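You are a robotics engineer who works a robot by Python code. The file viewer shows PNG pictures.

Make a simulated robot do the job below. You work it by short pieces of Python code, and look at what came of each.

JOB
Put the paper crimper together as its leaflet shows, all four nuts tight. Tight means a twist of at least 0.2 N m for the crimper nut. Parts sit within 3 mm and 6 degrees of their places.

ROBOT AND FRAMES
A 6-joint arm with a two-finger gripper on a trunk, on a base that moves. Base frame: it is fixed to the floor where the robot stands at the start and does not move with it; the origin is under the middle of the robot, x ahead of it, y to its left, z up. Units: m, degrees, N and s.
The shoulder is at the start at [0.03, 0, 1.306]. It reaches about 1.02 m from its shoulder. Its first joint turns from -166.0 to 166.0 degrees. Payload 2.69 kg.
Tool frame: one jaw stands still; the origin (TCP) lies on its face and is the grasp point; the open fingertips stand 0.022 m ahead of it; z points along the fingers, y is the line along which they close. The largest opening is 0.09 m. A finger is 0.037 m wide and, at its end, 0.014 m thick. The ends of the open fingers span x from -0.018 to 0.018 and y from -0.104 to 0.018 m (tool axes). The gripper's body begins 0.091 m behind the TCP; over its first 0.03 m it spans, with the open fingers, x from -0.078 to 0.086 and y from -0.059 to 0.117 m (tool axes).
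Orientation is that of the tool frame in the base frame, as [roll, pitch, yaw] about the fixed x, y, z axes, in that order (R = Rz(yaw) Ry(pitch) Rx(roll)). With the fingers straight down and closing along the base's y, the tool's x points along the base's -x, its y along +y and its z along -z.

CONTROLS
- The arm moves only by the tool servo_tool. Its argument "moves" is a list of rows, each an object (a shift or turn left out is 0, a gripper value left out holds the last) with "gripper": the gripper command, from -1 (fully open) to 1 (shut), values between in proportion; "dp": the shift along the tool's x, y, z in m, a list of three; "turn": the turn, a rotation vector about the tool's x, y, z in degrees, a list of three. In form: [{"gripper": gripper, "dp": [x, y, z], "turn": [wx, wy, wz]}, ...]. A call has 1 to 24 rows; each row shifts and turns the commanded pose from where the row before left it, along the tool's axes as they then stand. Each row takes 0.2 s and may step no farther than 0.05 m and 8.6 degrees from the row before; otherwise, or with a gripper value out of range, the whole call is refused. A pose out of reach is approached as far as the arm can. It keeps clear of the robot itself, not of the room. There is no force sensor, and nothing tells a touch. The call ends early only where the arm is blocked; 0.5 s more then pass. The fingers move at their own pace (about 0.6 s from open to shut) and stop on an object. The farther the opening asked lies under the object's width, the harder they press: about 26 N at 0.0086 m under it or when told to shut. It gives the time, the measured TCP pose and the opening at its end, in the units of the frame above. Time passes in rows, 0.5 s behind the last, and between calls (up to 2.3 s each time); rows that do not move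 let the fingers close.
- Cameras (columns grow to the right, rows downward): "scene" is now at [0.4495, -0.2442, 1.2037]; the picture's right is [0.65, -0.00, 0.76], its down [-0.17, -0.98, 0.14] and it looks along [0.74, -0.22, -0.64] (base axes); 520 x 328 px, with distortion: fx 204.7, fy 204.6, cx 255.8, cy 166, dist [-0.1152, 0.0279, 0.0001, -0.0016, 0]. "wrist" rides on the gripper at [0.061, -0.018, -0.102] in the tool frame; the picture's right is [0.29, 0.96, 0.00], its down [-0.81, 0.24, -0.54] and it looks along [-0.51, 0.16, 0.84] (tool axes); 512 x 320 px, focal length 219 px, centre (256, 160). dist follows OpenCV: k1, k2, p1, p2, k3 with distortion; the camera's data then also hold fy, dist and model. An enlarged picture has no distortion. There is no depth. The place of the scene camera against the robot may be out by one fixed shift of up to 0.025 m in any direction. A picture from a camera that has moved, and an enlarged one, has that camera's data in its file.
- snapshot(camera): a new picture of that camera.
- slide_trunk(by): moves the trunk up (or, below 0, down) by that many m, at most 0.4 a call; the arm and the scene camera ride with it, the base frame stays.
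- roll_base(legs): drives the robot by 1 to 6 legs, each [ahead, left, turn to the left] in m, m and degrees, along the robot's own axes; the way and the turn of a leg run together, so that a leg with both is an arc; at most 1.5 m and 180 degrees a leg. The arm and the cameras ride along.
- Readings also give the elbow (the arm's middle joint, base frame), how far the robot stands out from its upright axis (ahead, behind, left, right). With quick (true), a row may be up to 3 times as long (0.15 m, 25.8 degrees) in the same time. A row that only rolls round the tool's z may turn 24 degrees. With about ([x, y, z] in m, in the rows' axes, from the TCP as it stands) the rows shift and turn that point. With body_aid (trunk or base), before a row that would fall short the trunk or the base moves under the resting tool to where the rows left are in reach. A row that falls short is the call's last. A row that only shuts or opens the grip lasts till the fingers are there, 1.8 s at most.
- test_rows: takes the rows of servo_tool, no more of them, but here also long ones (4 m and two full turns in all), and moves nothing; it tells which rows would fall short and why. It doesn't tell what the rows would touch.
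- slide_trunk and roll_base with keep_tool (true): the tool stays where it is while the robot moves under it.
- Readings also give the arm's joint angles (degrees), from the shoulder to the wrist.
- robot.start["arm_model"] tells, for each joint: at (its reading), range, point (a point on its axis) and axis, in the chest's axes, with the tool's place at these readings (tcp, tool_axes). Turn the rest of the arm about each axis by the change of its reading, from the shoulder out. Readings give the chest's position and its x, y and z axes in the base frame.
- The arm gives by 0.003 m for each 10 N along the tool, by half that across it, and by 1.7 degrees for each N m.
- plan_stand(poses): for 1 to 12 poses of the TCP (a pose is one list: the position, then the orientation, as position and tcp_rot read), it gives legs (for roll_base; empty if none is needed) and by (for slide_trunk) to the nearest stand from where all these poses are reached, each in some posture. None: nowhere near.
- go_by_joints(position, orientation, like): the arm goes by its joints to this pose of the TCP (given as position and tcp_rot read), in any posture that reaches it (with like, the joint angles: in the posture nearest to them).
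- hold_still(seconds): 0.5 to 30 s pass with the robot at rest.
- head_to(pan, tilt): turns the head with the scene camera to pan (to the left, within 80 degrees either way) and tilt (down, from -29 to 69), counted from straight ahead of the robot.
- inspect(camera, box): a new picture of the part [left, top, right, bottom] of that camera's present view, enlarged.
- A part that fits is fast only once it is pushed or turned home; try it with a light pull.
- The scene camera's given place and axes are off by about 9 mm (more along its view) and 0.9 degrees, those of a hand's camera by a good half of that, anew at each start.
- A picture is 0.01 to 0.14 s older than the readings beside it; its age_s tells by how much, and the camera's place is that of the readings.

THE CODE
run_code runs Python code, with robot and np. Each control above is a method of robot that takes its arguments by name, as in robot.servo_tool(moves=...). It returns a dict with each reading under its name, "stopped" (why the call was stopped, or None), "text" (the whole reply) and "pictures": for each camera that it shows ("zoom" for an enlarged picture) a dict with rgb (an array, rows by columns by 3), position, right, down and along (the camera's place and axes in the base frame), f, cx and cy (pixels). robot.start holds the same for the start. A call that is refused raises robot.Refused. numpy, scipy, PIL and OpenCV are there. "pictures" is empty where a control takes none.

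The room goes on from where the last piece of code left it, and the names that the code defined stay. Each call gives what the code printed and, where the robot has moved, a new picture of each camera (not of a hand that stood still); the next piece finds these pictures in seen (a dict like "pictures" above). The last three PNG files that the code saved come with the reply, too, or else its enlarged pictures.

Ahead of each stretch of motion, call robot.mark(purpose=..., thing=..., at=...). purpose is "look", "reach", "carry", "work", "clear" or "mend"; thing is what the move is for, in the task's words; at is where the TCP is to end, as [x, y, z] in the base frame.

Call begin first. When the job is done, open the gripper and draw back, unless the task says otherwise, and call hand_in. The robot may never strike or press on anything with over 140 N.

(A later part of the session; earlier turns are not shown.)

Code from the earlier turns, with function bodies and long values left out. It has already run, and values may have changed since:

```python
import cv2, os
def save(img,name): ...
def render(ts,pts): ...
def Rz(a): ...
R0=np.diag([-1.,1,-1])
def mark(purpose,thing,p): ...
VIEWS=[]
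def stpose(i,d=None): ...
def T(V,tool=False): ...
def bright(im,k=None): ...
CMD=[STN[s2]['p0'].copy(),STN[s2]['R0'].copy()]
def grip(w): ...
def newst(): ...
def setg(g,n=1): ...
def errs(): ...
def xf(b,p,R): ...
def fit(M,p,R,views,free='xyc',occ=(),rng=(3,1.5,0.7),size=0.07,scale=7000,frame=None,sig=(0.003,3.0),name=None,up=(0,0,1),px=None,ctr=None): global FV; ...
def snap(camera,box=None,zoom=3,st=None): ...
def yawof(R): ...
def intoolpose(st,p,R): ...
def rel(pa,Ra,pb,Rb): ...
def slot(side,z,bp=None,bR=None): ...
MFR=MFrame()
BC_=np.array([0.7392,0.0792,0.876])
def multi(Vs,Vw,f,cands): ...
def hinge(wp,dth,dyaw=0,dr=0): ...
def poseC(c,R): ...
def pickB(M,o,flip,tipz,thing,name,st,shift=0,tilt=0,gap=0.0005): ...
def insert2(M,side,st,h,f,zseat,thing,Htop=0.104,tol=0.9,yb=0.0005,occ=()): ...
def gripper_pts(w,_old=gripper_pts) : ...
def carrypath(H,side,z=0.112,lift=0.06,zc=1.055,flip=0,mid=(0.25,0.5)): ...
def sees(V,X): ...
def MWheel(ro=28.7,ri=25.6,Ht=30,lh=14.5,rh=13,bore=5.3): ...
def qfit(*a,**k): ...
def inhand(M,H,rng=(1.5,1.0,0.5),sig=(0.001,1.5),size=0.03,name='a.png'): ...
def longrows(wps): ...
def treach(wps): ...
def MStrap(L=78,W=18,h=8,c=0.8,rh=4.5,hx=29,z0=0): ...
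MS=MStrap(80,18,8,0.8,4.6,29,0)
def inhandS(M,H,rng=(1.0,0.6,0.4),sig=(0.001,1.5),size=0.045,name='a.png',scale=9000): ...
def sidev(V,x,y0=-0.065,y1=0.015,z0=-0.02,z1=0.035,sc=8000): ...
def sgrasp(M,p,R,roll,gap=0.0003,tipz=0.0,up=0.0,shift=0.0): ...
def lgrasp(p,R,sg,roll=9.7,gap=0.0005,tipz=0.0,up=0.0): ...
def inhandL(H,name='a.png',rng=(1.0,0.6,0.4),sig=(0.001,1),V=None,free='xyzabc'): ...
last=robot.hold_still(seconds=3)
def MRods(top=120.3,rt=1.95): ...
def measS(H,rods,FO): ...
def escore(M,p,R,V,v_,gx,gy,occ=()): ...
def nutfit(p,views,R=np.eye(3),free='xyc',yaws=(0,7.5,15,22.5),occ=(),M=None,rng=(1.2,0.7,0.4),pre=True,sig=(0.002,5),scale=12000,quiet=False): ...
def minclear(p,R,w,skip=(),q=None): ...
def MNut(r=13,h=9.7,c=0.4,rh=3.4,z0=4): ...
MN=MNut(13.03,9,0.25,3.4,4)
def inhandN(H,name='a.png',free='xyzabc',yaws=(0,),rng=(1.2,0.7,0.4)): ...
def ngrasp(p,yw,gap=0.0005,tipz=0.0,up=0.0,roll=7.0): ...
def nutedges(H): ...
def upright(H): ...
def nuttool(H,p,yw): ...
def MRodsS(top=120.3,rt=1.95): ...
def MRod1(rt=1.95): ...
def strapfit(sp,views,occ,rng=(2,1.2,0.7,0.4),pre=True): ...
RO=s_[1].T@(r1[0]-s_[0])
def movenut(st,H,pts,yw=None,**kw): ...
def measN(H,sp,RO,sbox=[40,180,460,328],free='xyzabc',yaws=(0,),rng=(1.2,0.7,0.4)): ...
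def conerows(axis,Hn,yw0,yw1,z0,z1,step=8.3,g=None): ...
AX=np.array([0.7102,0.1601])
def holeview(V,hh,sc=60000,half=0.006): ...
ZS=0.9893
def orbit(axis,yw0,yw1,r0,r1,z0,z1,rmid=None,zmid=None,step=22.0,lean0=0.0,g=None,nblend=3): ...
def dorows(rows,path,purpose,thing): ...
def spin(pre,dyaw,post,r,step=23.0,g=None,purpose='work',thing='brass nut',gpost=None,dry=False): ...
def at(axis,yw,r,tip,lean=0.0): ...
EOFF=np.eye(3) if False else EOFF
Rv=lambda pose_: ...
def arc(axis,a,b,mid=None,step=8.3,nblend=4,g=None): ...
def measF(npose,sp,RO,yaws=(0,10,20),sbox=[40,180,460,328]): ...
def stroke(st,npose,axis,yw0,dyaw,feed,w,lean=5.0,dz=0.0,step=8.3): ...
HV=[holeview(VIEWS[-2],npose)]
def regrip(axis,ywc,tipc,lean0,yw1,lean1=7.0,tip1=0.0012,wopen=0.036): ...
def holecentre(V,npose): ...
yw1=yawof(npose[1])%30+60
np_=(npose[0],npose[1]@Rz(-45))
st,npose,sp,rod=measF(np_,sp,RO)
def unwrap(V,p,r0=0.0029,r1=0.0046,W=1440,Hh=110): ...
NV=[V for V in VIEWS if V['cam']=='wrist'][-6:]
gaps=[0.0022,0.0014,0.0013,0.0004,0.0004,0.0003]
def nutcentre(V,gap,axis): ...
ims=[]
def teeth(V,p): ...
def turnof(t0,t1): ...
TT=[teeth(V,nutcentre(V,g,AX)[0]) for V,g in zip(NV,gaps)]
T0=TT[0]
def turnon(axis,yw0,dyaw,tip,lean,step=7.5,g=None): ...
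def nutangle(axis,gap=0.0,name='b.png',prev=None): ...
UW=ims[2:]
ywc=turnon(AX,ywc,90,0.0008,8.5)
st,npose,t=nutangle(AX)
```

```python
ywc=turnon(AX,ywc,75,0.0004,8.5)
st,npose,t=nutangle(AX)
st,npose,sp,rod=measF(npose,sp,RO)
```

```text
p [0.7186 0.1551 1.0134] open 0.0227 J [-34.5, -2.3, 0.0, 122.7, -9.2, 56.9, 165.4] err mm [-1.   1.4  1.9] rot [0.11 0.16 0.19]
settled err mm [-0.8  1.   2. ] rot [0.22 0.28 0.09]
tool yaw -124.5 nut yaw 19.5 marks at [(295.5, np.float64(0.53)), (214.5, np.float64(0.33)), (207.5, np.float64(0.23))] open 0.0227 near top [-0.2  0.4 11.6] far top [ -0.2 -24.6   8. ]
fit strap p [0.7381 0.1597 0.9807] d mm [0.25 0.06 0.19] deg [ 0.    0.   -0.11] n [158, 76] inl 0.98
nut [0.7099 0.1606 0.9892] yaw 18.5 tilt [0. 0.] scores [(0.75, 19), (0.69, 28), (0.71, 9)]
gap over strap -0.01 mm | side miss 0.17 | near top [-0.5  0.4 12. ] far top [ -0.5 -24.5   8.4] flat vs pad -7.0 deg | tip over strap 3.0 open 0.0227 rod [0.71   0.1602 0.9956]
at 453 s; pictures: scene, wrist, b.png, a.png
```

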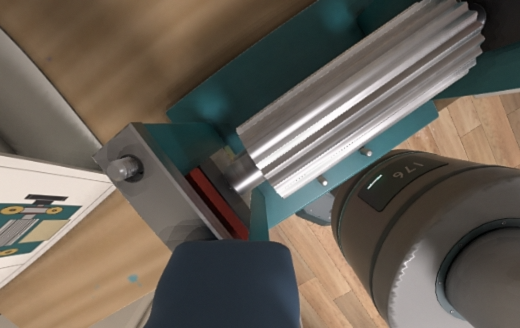

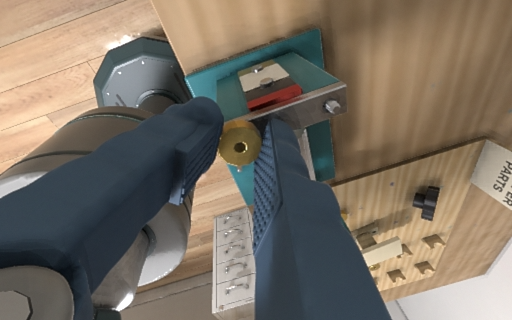

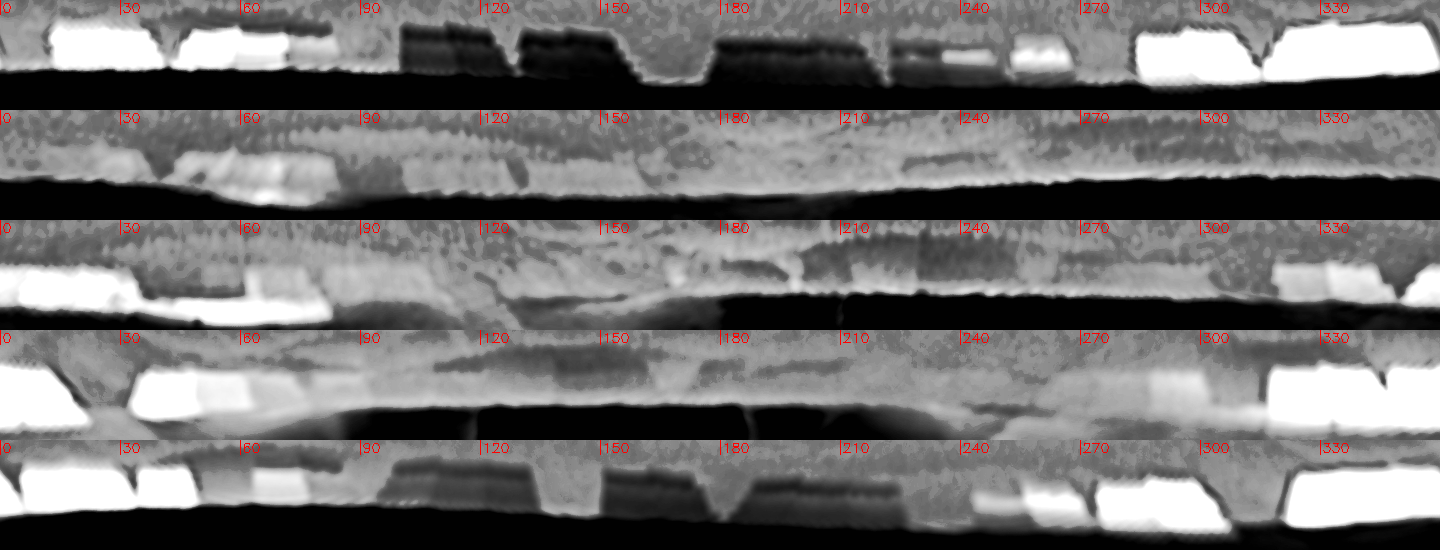

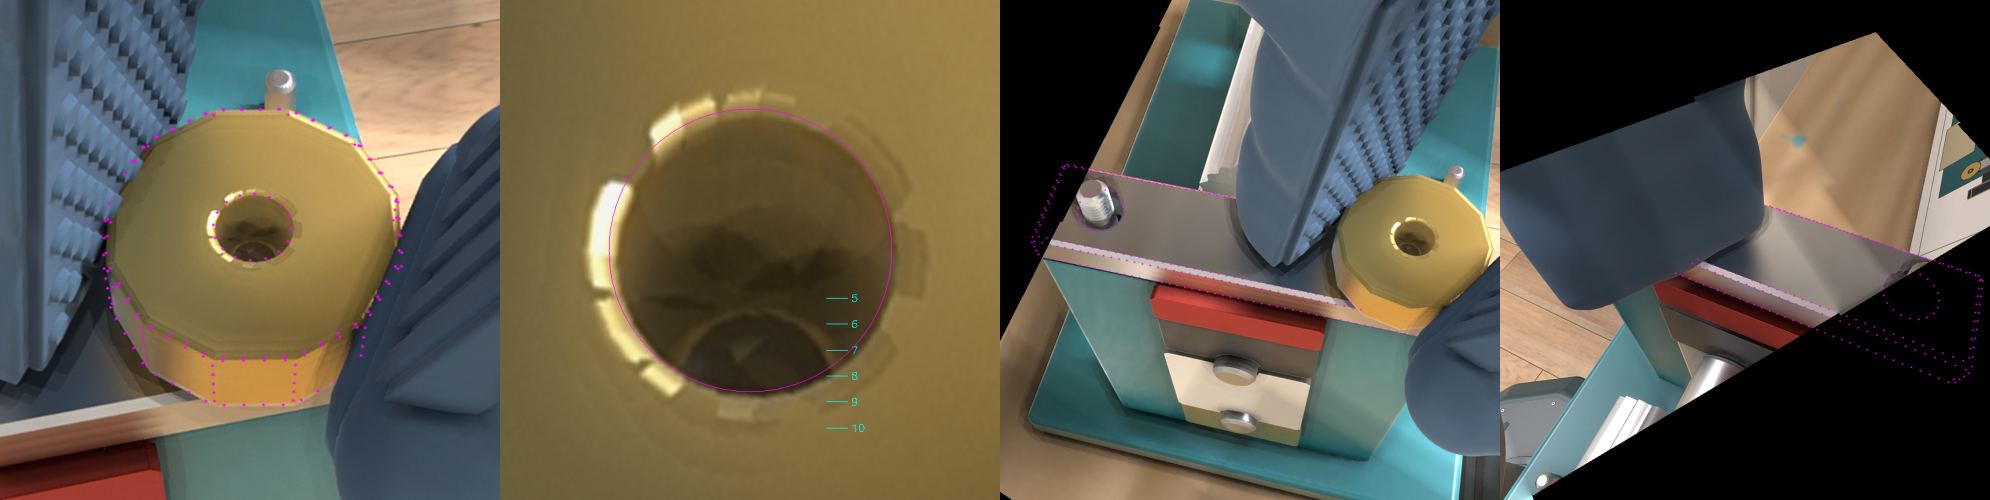

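```python
yw1=yawof(npose[1])%30
regrip(AX,ywc,0.002,8.5,yw1,lean1=8.5,tip1=0.0003)
st,npose,t=nutangle(AX)
ywc,tipc=stroke(st,npose,AX,yw1,66,0.0,0.0,lean=8.5,dz=-0.0012,step=7.5)
st,npose,t=nutangle(AX)
```

```text
p [0.7089 0.171  1.0136] open 0.0360 J [-27.7, -1.7, 0.0, 122.2, 9.9, 58.1, 5.6] err mm [ 2.5 -0.8  2.2] rot [ 0.03 -0.09  0.08]
settled err mm [ 2.1 -0.7  2.1] rot [-0.03 -0.15  0.05]
tool yaw 18.6 nut yaw 20.0 marks at [(212.5, np.float64(0.51)), (118.0, np.float64(0.34)), (321.5, np.float64(0.23))] open 0.036 near top [ 1.6 -1.2 11.4] far top [  1.6 -26.1   7.7]
p [0.7185 0.1651 1.0133] open 0.0227 J [-30.6, -4.3, 0.0, 124.8, 1.7, 51.2, 78.7] err mm [-0.1 -2.7  1. ] rot [-0.28  0.01  0.08]
settled err mm [-0.1 -2.3  1.3] rot [-0.39  0.09 -0.08]
tool yaw -47.6 nut yaw 18.9 marks at [(151.5, np.float64(0.5)), (58.0, np.float64(0.25)), (263.5, np.float64(0.22))] open 0.0227 near top [ 2.   0.2 11.8] far top [  2.  -24.7   8.2]
at 460 s; pictures: scene, wrist, b.png, a.png
```

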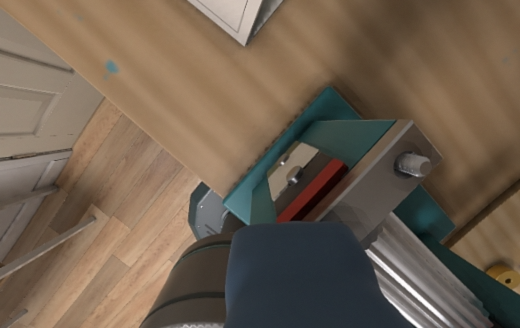

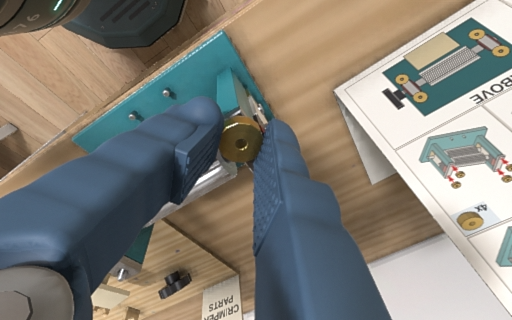

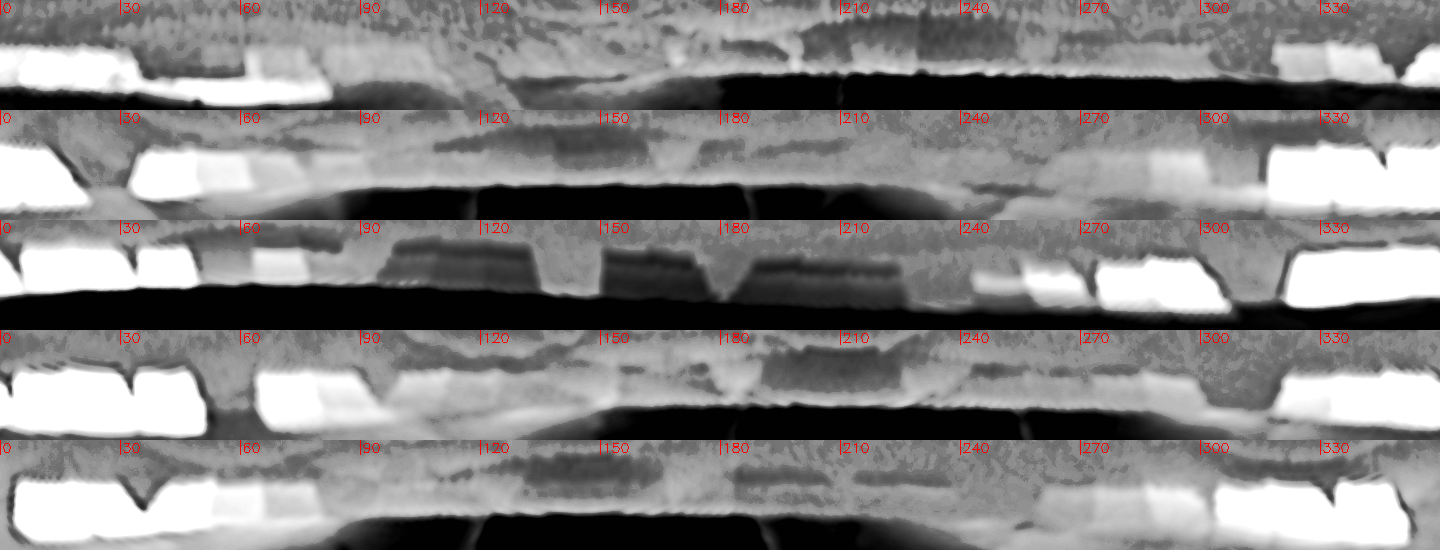

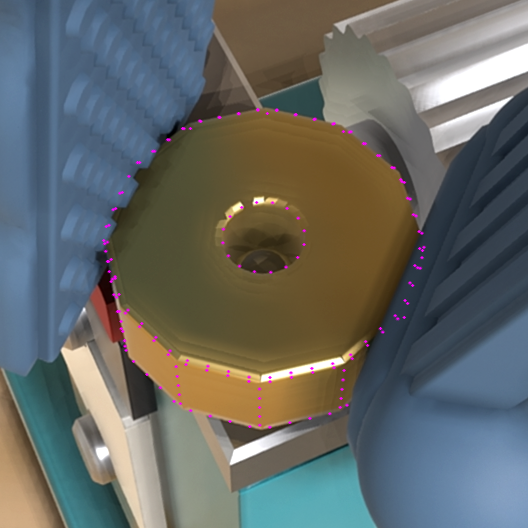

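```python
ywc=turnon(AX,ywc,77,0.0003,8.5)
st,npose,t=nutangle(AX)
st,npose,sp,rod=measF(npose,sp,RO)
```

```text
p [0.7168 0.1531 1.0147] open 0.0227 J [-34.7, -2.2, 0.0, 122.7, -9.4, 57.2, 165.7] err mm [-2.8 -0.6  3.3] rot [-0.11  0.2  -0.02]
settled err mm [-2.4 -1.   2.6] rot [-0.06  0.2  -0.06]
tool yaw -124.5 nut yaw 6.2 marks at [(75.0, np.float64(0.73)), (343.0, np.float64(0.28)), (228.5, np.float64(0.26))] open 0.0227 near top [ 1.9  0.3 12.2] far top [  1.9 -24.7   8.5]
fit strap p [0.7374 0.1594 0.981 ] d mm [0.24 0.23 0.39] deg [ 0.    0.   -0.57] n [153, 95] inl 1.00
nut [0.7095 0.1605 0.9894] yaw 3.2 tilt [0. 0.] scores [(0.74, 3), (0.68, 12), (0.73, 1)]
gap over strap -0.76 mm | side miss 0.15 | near top [ 1.5  0.3 12.9] far top [  1.5 -24.6   9.2] flat vs pad 7.8 deg | tip over strap 3.2 open 0.0227 rod [0.7092 0.1599 0.9959]
at 463 s; pictures: scene, wrist, b.png, a.png
```

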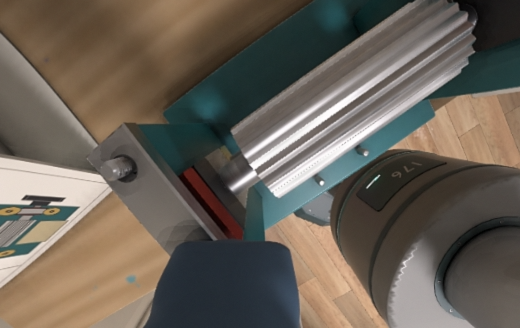

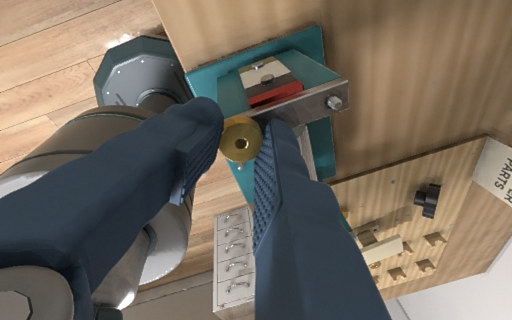

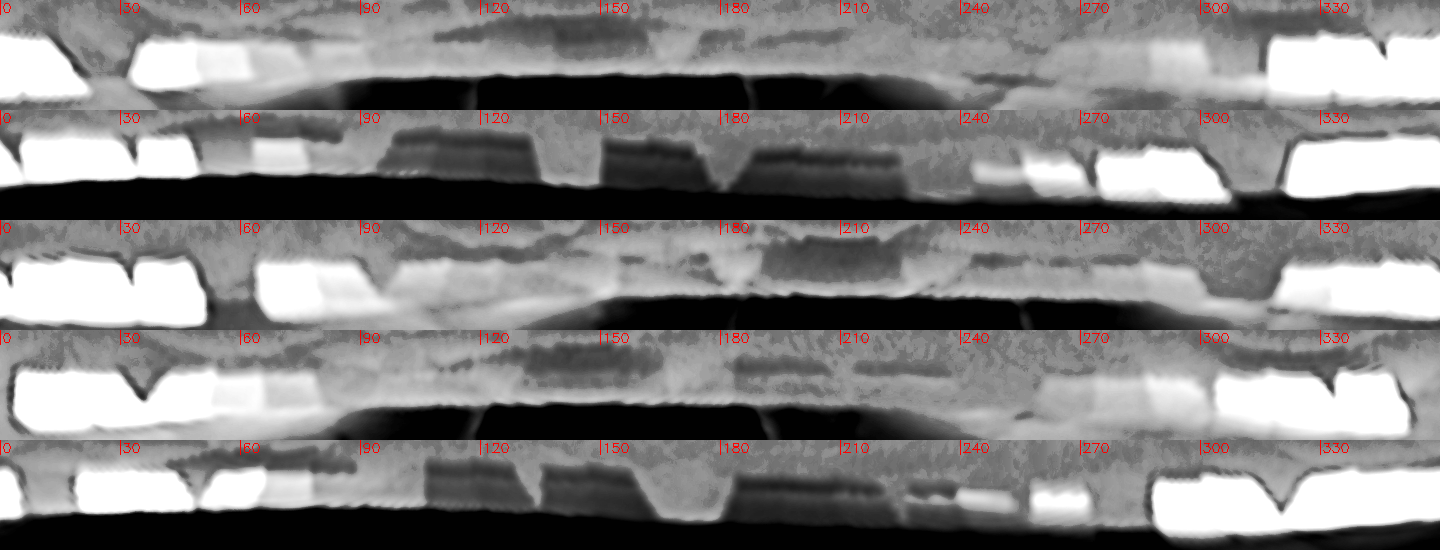

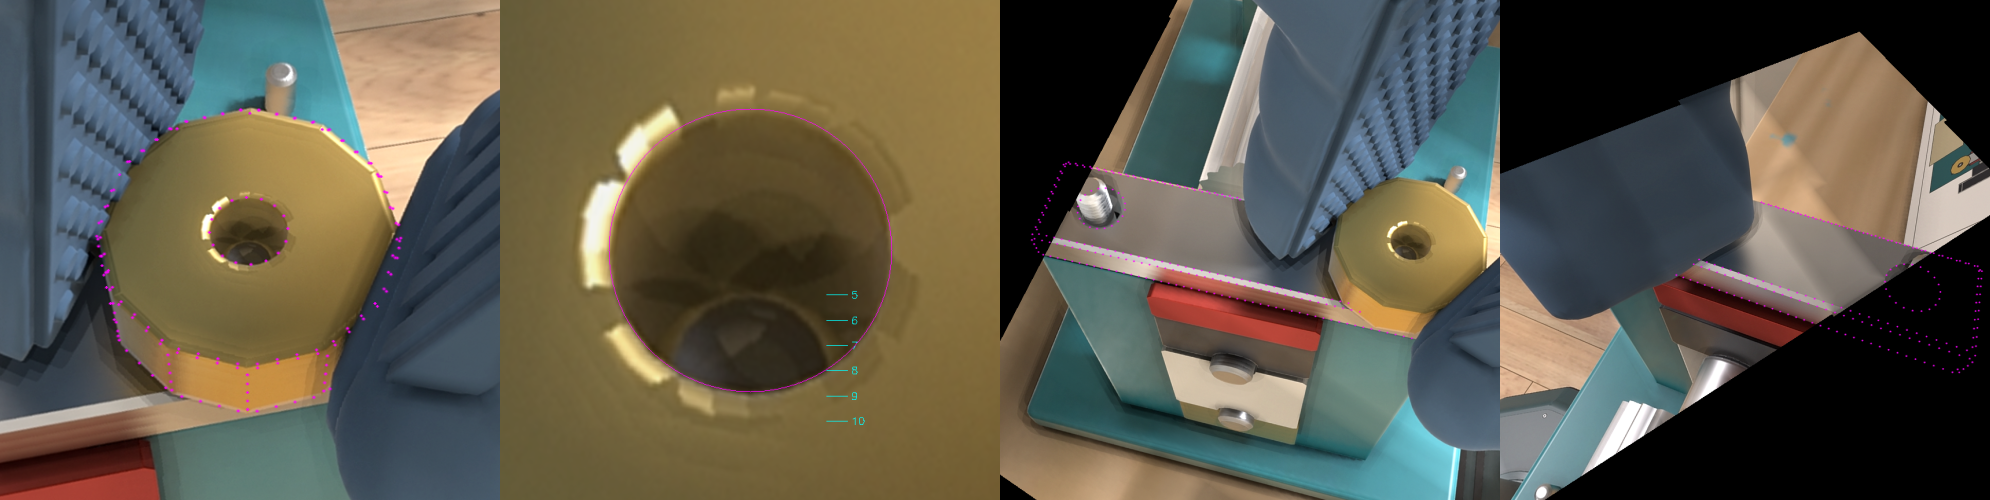

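```python
W2=[V for V in VIEWS if V['cam']=='wrist' and len(V['ts'])>6][-8:]; S2=[V for V in VIEWS if V['cam']=='scene'][-8:]
print([(V['st'],round(yawof(stpose(V['st'])[1]@R0.T))) for V in W2],[V['st'] for V in S2])
sel=[V for V in W2 if -135<yawof(stpose(V['st'])[1]@R0.T)<-120]
ims=[]
for V in sel:
    Vs_=[U for U in S2 if U['st']==V['st']]
    occ=[xf(b,*npose) for b in MN['boxes']]
    s_=strapfit(sp,[V]+Vs_,occ,rng=(1.2,0.7,0.4)); s2=fit(MS,*s_[:2],[V]+Vs_,'xyzabc',scale=9000,size=0.048,rng=(0.6,0.4,0.3),occ=occ)
    fr=fit(MFR,*slot(1,0,BC_),[V]+Vs_,'xyzc',scale=9000,size=0.055,rng=(2.0,1.2,0.6,0.4),occ=occ+[xf(b,*s2[:2]) for b in MS['boxes']],ctr=[0,0,0.1]); print('strap in frame',rel(*s2[:2],*fr[:2]))
    H_=int(0.035*18000); W_=int(0.09*18000); U,Vv=np.meshgrid(np.arange(W_),np.arange(H_))
    P=fr[0]+np.stack([0.045-U/18000,np.full(U.shape,0.009),0.122-Vv/18000],-1)@fr[1].T; ims.append(bright(render(T(V),P))[100:560])
save(np.vstack(ims),'a.png')
```

```text
[(131, -164), (132, -129), (133, -159), (134, -131), (135, 85), (136, 41), (139, -125), (143, -125)] [131, 132, 133, 134, 135, 136, 139, 143]
fit strap p [0.7346 0.16   0.9809] d mm [ 0.25  0.08 -0.13] deg [ 0.    0.   -0.34] n [156, 102] inl 0.98
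fit  p [0.7351 0.16   0.9809] d mm [ 0.5  -0.   -0.02] deg [-0.   -0.09  0.02] n [157, 103] inl 1.00
fit  p [0.7384 0.1604 0.874 ] d mm [-0.62  1.19 -2.02] deg [0.   0.   0.24] n [91, 44] inl 0.97
strap in frame (array([ -3.28,  -0.34, 106.91]), array([-0.  , -0.09, -0.05]))
fit strap p [0.738  0.1602 0.9803] d mm [ 0.06 -0.27 -0.75] deg [0.   0.   0.19] n [167, 93] inl 0.97
fit  p [0.7379 0.1602 0.9803] d mm [-0.08  0.01 -0.04] deg [ 0.17 -0.13  0.04] n [159, 109] inl 0.99
fit  p [0.7383 0.1606 0.8731] d mm [-0.72  1.38 -2.93] deg [0.   0.   0.08] n [110, 42] inl 0.98
strap in frame (array([ -0.44,  -0.39, 107.19]), array([ 0.17, -0.13, -0.09]))
fit strap p [0.7381 0.1597 0.9807] d mm [ 0.25 -0.23 -0.38] deg [0.   0.   0.56] n [152, 79] inl 0.98
fit  p [0.7381 0.1597 0.9806] d mm [ 0.    0.01 -0.04] deg [ 0.12 -0.11  0.06] n [156, 93] inl 0.99
fit  p [0.7383 0.1601 0.8771] d mm [-0.74  0.94  1.1 ] deg [ 0.    0.   -0.29] n [107, 20] inl 0.98
strap in frame (array([ -0.14,  -0.41, 103.52]), array([ 0.12, -0.11, -0.08]))
fit strap p [0.7374 0.1595 0.981 ] d mm [-0.01  0.    0.  ] deg [ 0.    0.   -0.01] n [152, 89] inl 1.00
fit  p [0.7374 0.1594 0.981 ] d mm [ 0.07 -0.01 -0.02] deg [-0.04 -0.15  0.05] n [150, 96] inl 1.00
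fit  p [0.7381 0.1597 0.8768] d mm [-0.92  0.45  0.77] deg [0.   0.   0.06] n [117, 36] inl 0.96
strap in frame (array([ -0.67,  -0.21, 104.25]), array([-0.04, -0.15, -0.26]))
at 463 s; pictures: a.png
```

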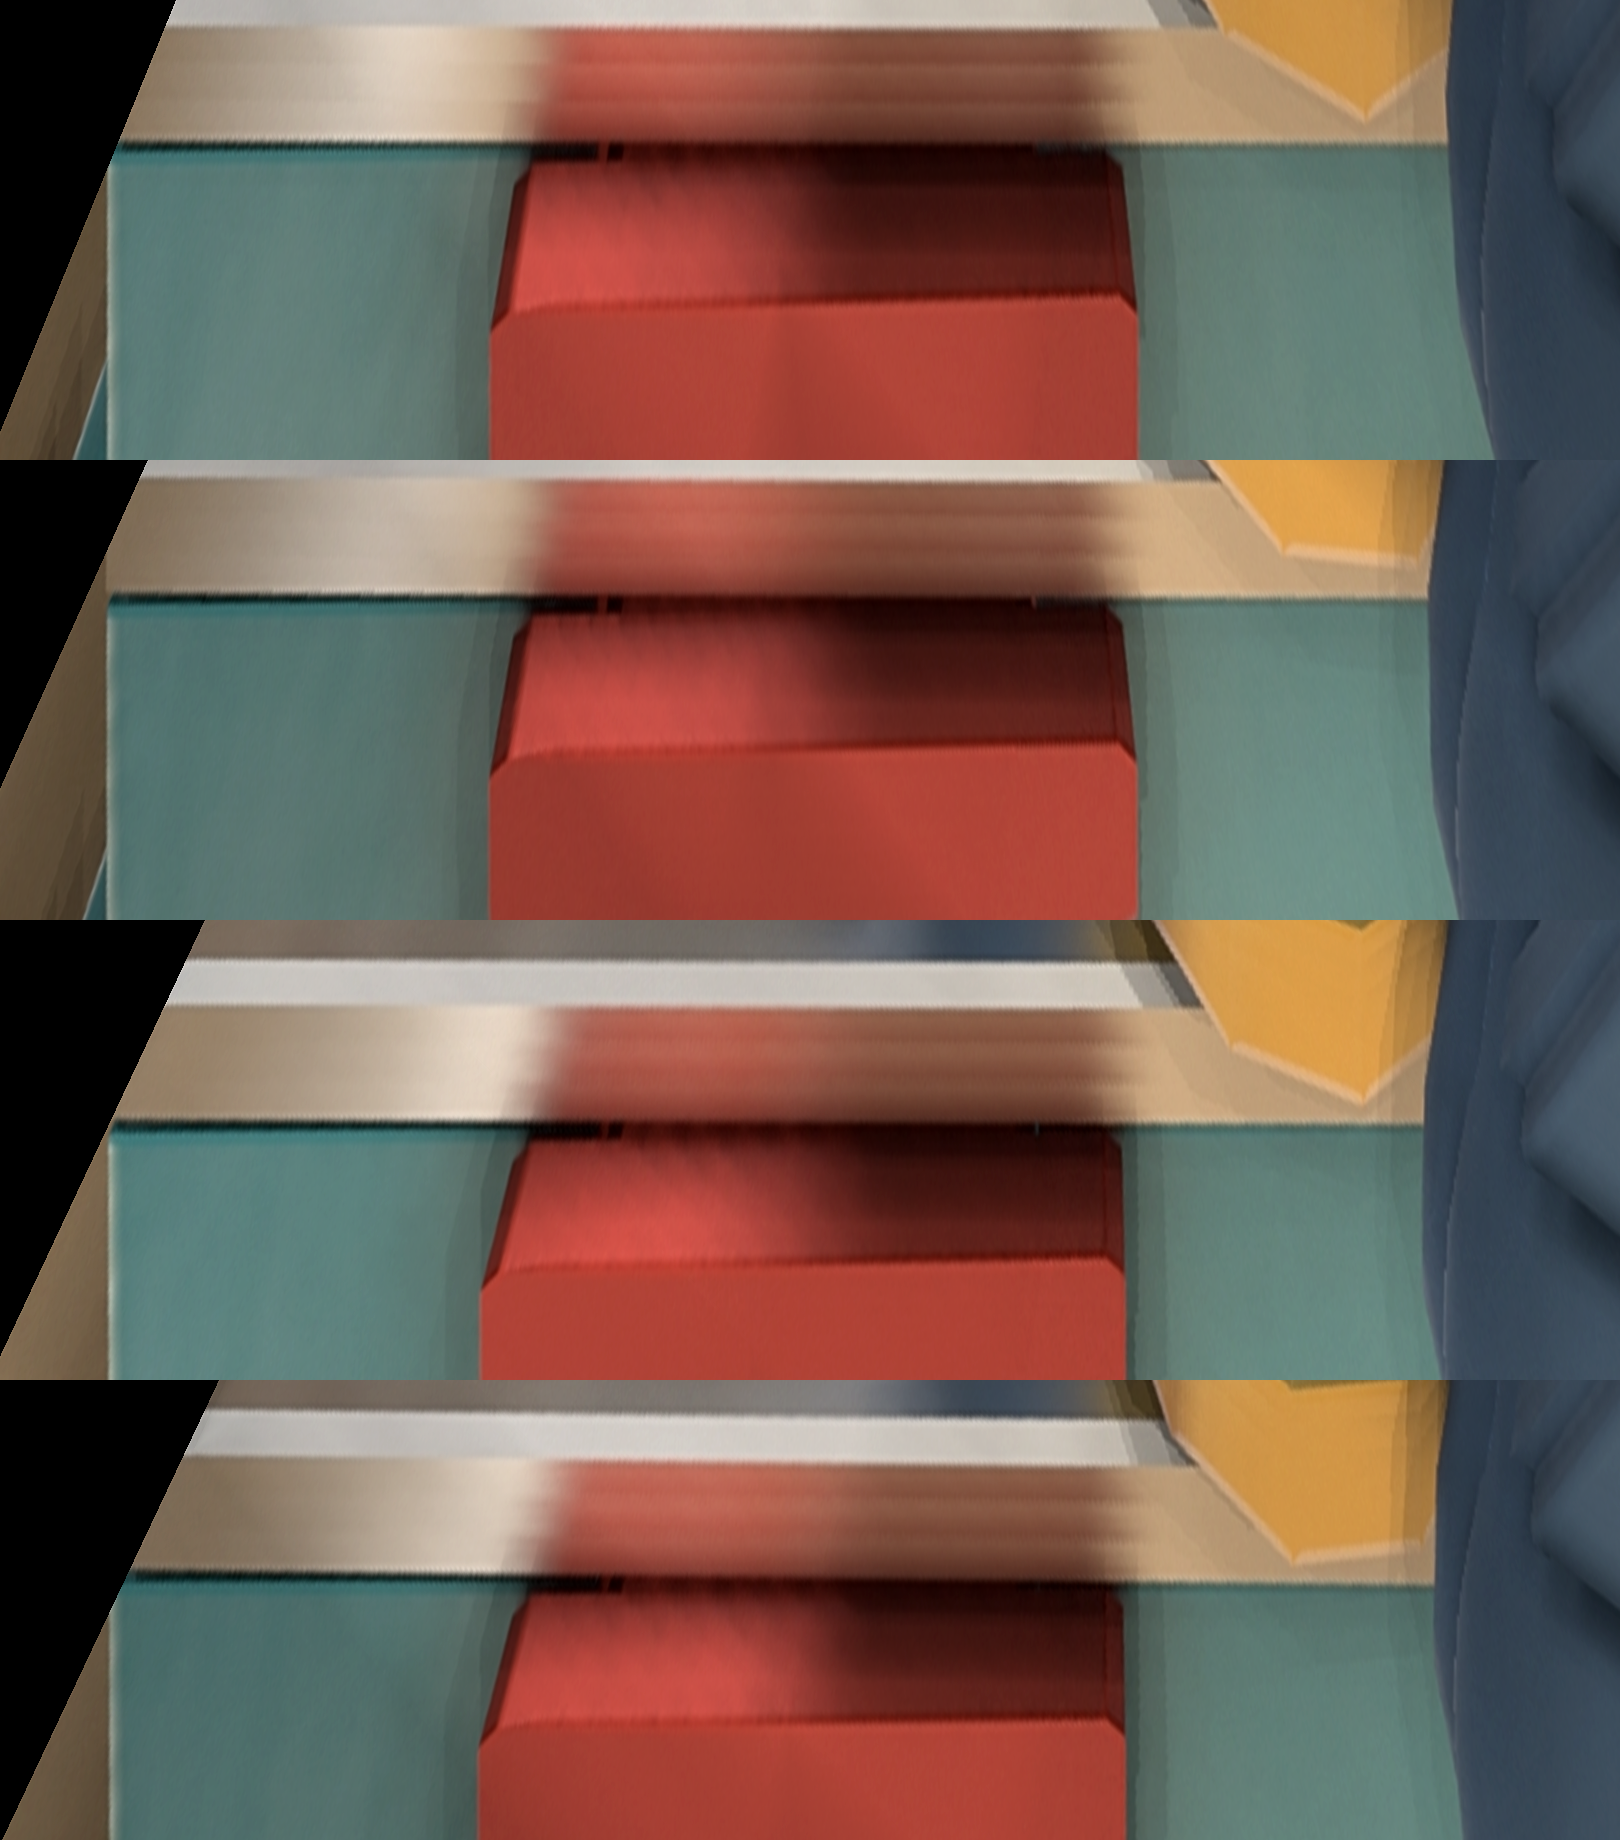

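```python
def regrip(axis,ywc,tipc,lean0,yw1,lean1=8.0,tip1=-0.001,wopen=0.0315):
    rows,path=arc(axis,(ywc,0.0127,tipc,lean0),(yw1,0.0134,tip1,lean1),mid=(0.0162,0.004))
    rows=[{'gripper':grip(wopen)}]+rows; dorows(rows,path,'work','brass nut'); errs()
def stroke(st,npose,axis,yw0,dyaw,feed,w,lean=8.0,tip=None,step=8.3):
    """close the last gap to the pad, grip, and turn clockwise by dyaw"""
    pt,Rt=stpose(st); Hc=intoolpose(st,*npose); ax=Hc[1][:,2]; u=np.array([0,1.,0]); u-=ax*(u@ax); u/=np.linalg.norm(u)
    e=Hc[0]+0.013*ax+0.0126*u; gapy=-e[1]-0.0002
    p1=pt+Rz(yw0)@[0,-gapy,0]+Rt@[e[0],0,0]*0.7; p1[2]=CMD[0][2]
    r0=[{'dp':[float(x) for x in (CMD[1]@EOFF).T@(p1-CMD[0])]},{'gripper':grip(w)}]; CMD[0]=p1
    tip0=(pt+Rt@[0,0,0.022])[2]-ZS; tip=tip0-0.0007 if tip is None else tip
    rows,path=arc(axis,(yw0,0.0127,tip,lean),(yw0-dyaw,0.0127,tip-feed,lean),step=step)
    rows=r0+rows; dorows(rows,path,'work','brass nut'); errs(); print('tip was %.1f'%(tip0*1000)); return yw0-dyaw,tip-feed
yw1=65
regrip(AX,ywc,0.002,8.5,yw1)
st,npose,t=nutangle(AX,-0.0006)
ywc,tipc=stroke(st,npose,AX,yw1,110,0.0003,0.0,step=7.5)
st,npose,t=nutangle(AX,-0.0009)
```

```text
p [0.6999 0.1639 1.0128] open 0.0315 J [-28.5, 0.7, 0.0, 119.7, 7.3, 64.3, -38.5] err mm [ 0.7 -1.3  2.7] rot [-0.  -0.   0.2]
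settled err mm [ 1.5 -1.   2.1] rot [-0.07 -0.04  0.05]
tool yaw 65.0 nut yaw 6.8 marks at [(164.0, np.float64(0.54)), (258.0, np.float64(0.25)), (250.0, np.float64(0.23))] open 0.0315 near top [-0.  -0.5 10.8] far top [ -0.  -25.4   7.3]
p [0.7176 0.1675 1.0122] open 0.0232 J [-30.4, -3.7, 0.0, 124.6, 2.4, 51.6, 75.0] err mm [-0.6 -0.7  1. ] rot [-0.14  0.28  0.7 ]
settled err mm [-0.7 -1.4  1.2] rot [-0.29  0.21  0.54]
tip was 1.1
tool yaw -44.5 nut yaw 19.4 marks at [(335.0, np.float64(0.47)), (155.0, np.float64(0.29)), (61.0, np.float64(0.27))] open 0.0232 near top [-0.5  0.7 11.5] far top [ -0.5 -24.3   8.1]
at 474 s; pictures: scene, wrist, b.png, a.png
```

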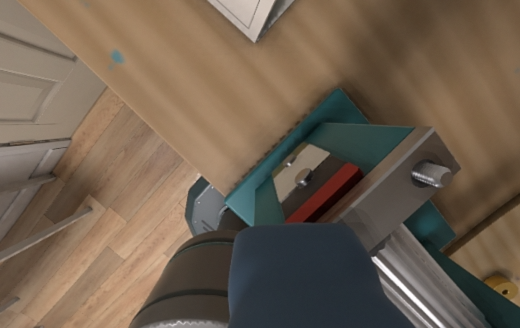

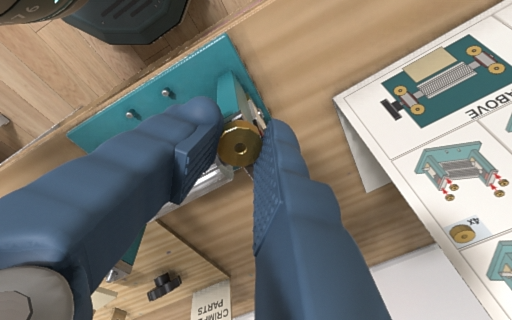

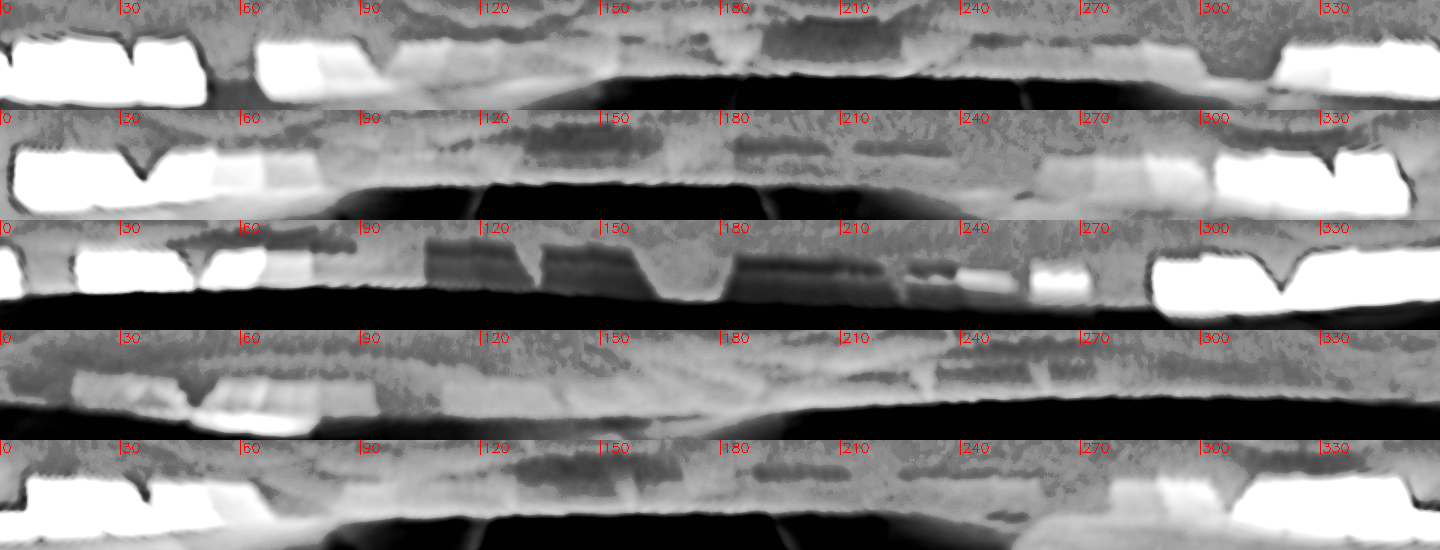

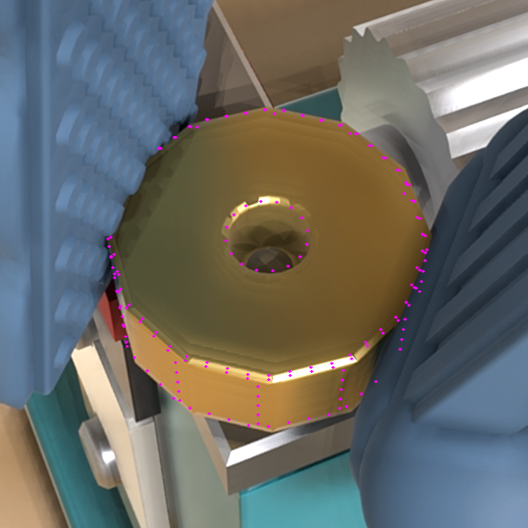

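```python
ywc=turnon(AX,ywc,30,0.0003,8.0,step=5)
st,npose,t=nutangle(AX,-0.001)
```

```text
p [0.7198 0.1623 1.0115] open 0.0232 J [-32.3, -3.6, 0.0, 124.4, -3.2, 52.0, 110.1] err mm [-1.4 -0.8  0.1] rot [-0.2   0.36  0.5 ]
settled err mm [-1.2 -0.9  0. ] rot [-0.39  0.45  0.47]
tool yaw -74.5 nut yaw 27.8 marks at [(106.0, np.float64(0.25)), (349.0, np.float64(0.21)), (158.0, np.float64(0.2))] open 0.0232 near top [ 0.2  0.2 10.5] far top [  0.2 -24.8   7.3]
at 476 s; pictures: scene, wrist, b.png, a.png
```

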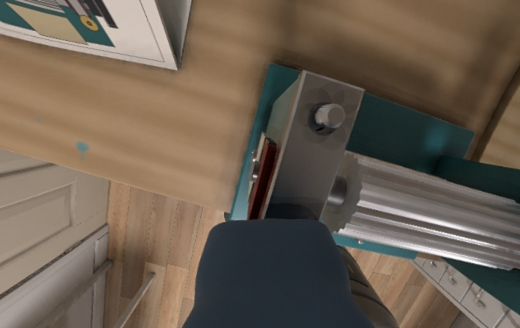

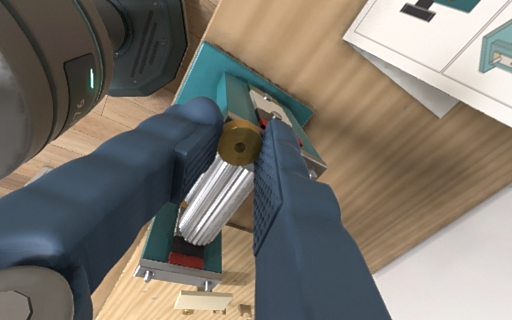

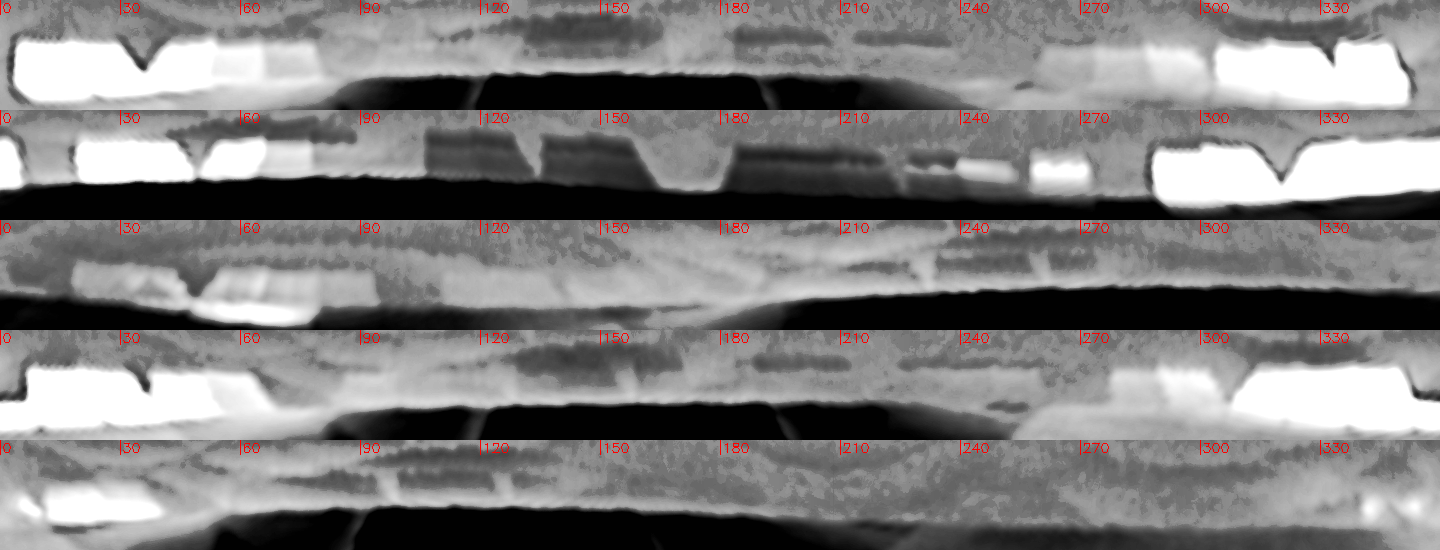

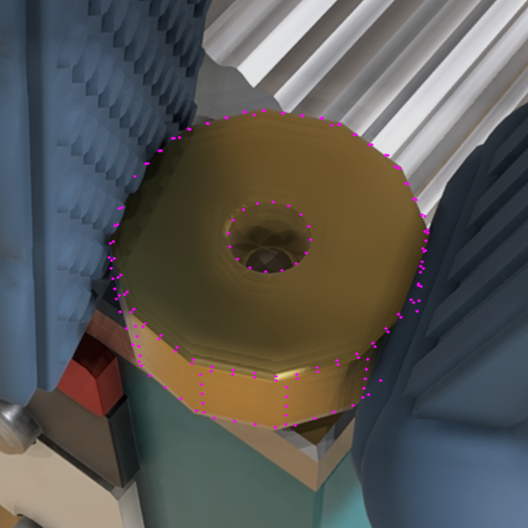

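```python
ywc=turnon(AX,ywc,48,0.0006,8.0,step=6)
st,npose,t=nutangle(AX,-0.001)
st,npose,sp,rod=measF(npose,sp,RO)
```

```text
p [0.7183 0.1547 1.013 ] open 0.0232 J [-34.3, -1.9, 0.0, 122.7, -8.6, 56.9, 162.8] err mm [-1.5  0.8  1.3] rot [-0.14  0.33  0.7 ]
settled err mm [-1.1 -0.   0.6] rot [-0.14  0.51  0.55]
tool yaw -122.5 nut yaw 7.8 marks at [(348.5, np.float64(0.46)), (263.0, np.float64(0.31)), (256.0, np.float64(0.31))] open 0.0232 near top [ 0.1  0.3 11.4] far top [  0.1 -24.7   8. ]
fit strap p [0.738  0.1597 0.9815] d mm [1.11 0.26 0.42] deg [ 0.    0.   -0.15] n [163, 79] inl 0.93
nut [0.7097 0.1599 0.9884] yaw 7.2 tilt [0. 0.] scores [(0.77, 7), (0.72, 14), (0.74, 2)]
gap over strap -0.56 mm | side miss 0.10 | near top [ 0.7  0.3 10.5] far top [  0.7 -24.7   7.1] flat vs pad 9.6 deg | tip over strap 1.0 open 0.0232 rod [0.7098 0.1602 0.9964]
at 478 s; pictures: scene, wrist, b.png, a.png
```

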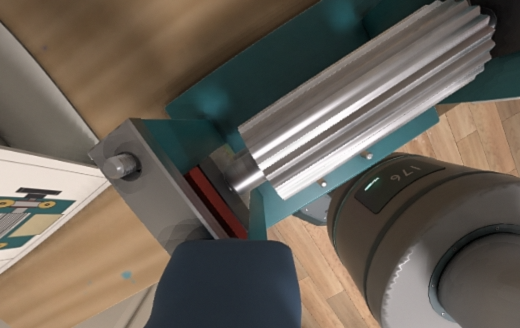

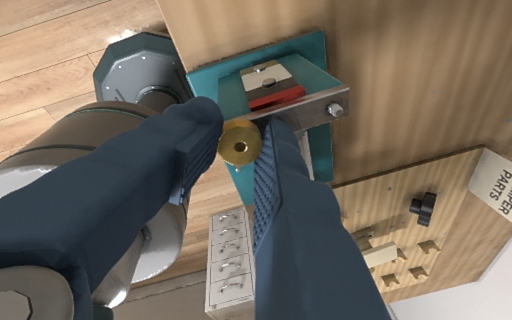

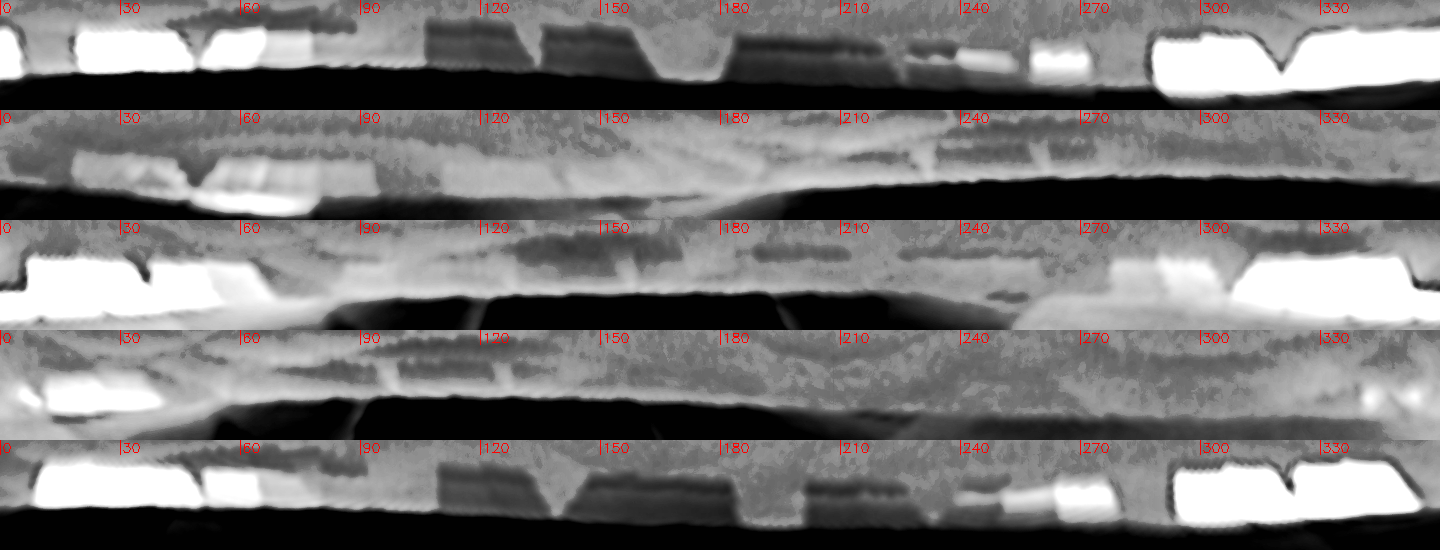

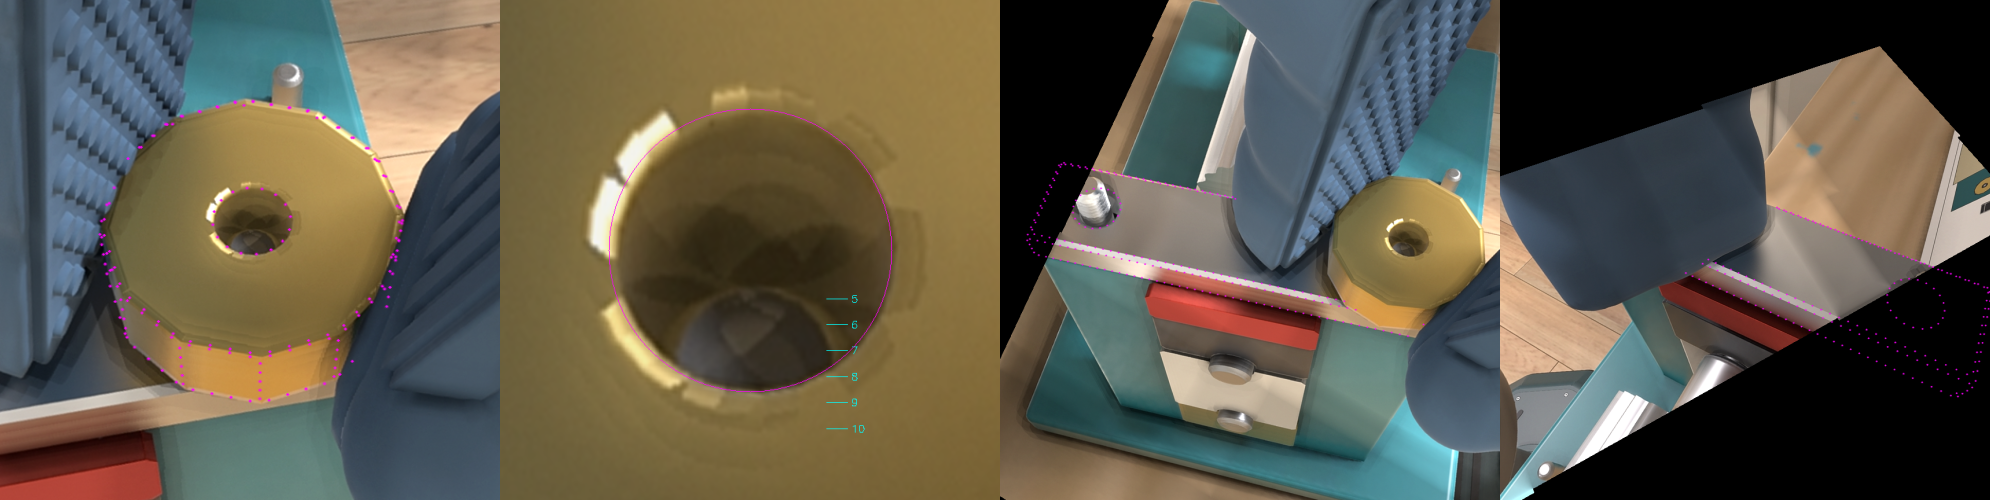

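```python
stA=st; VA_=[V for V in VIEWS if V['st']==st]
def relrot(VA,VB):
    pass
sc0=robot.snapshot(camera='scene')['pictures']['scene']; w0=robot.snapshot(camera='wrist')['pictures']['wrist']
z0=robot.inspect(camera='wrist',box=[400,130,500,230])['pictures']['zoom']
mark('work','brass nut',CMD[0]); setg(grip(0.0315)); errs()
z1=robot.inspect(camera='wrist',box=[400,130,500,230])['pictures']['zoom']
g0,g1=[cv2.cvtColor(z['rgb'],cv2.COLOR_RGB2GRAY).astype(np.float32) for z in (z0,z1)]
print(cv2.phaseCorrelate(g0,g1), z0['f'])
st,npose,t=nutangle(AX,-0.001)
st,npose2,sp2,rod2=measF(npose,sp,RO)
print('strap yaw in tool before/after', yawof(stpose(stA)[1]@R0.T)-yawof(sp[1]), yawof(stpose(st)[1]@R0.T)-yawof(sp2[1]))
```

```text
p [0.7223 0.1525 1.0124] open 0.0311 J [-34.0, -1.8, 0.0, 122.4, -8.7, 57.2, 163.0] err mm [ 2.5 -1.4  0.7] rot [-0.09  0.41  0.1 ]
settled err mm [ 2.6 -1.6  0.6] rot [-0.1   0.5   0.12]
((5.411855014553055, -12.12584672283299), 0.7115389912389218) 701.8
tool yaw -122.9 nut yaw 4.8 marks at [(347.0, np.float64(0.41)), (256.5, np.float64(0.4)), (37.5, np.float64(0.29))] open 0.0311 near top [ 0.2 -3.8 10.9] far top [  0.2 -28.8   7.5]
fit strap p [0.7385 0.1603 0.9805] d mm [ 0.5  -0.41 -0.95] deg [ 0.    0.   -0.25] n [172, 92] inl 0.99
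nut [0.7099 0.1602 0.987 ] yaw 7.4 tilt [0. 0.] scores [(0.72, 7), (0.71, 11), (0.68, 27)]
gap over strap -0.72 mm | side miss 0.28 | near top [ 0.3 -3.8 11.1] far top [  0.3 -28.8   7.7] flat vs pad 10.3 deg | tip over strap 2.0 open 0.0311 rod [0.7103 0.1605 0.9954]
strap yaw in tool before/after -122.1801188838435 -123.11358346820703
at 479 s; pictures: scene, wrist, b.png, a.png
```

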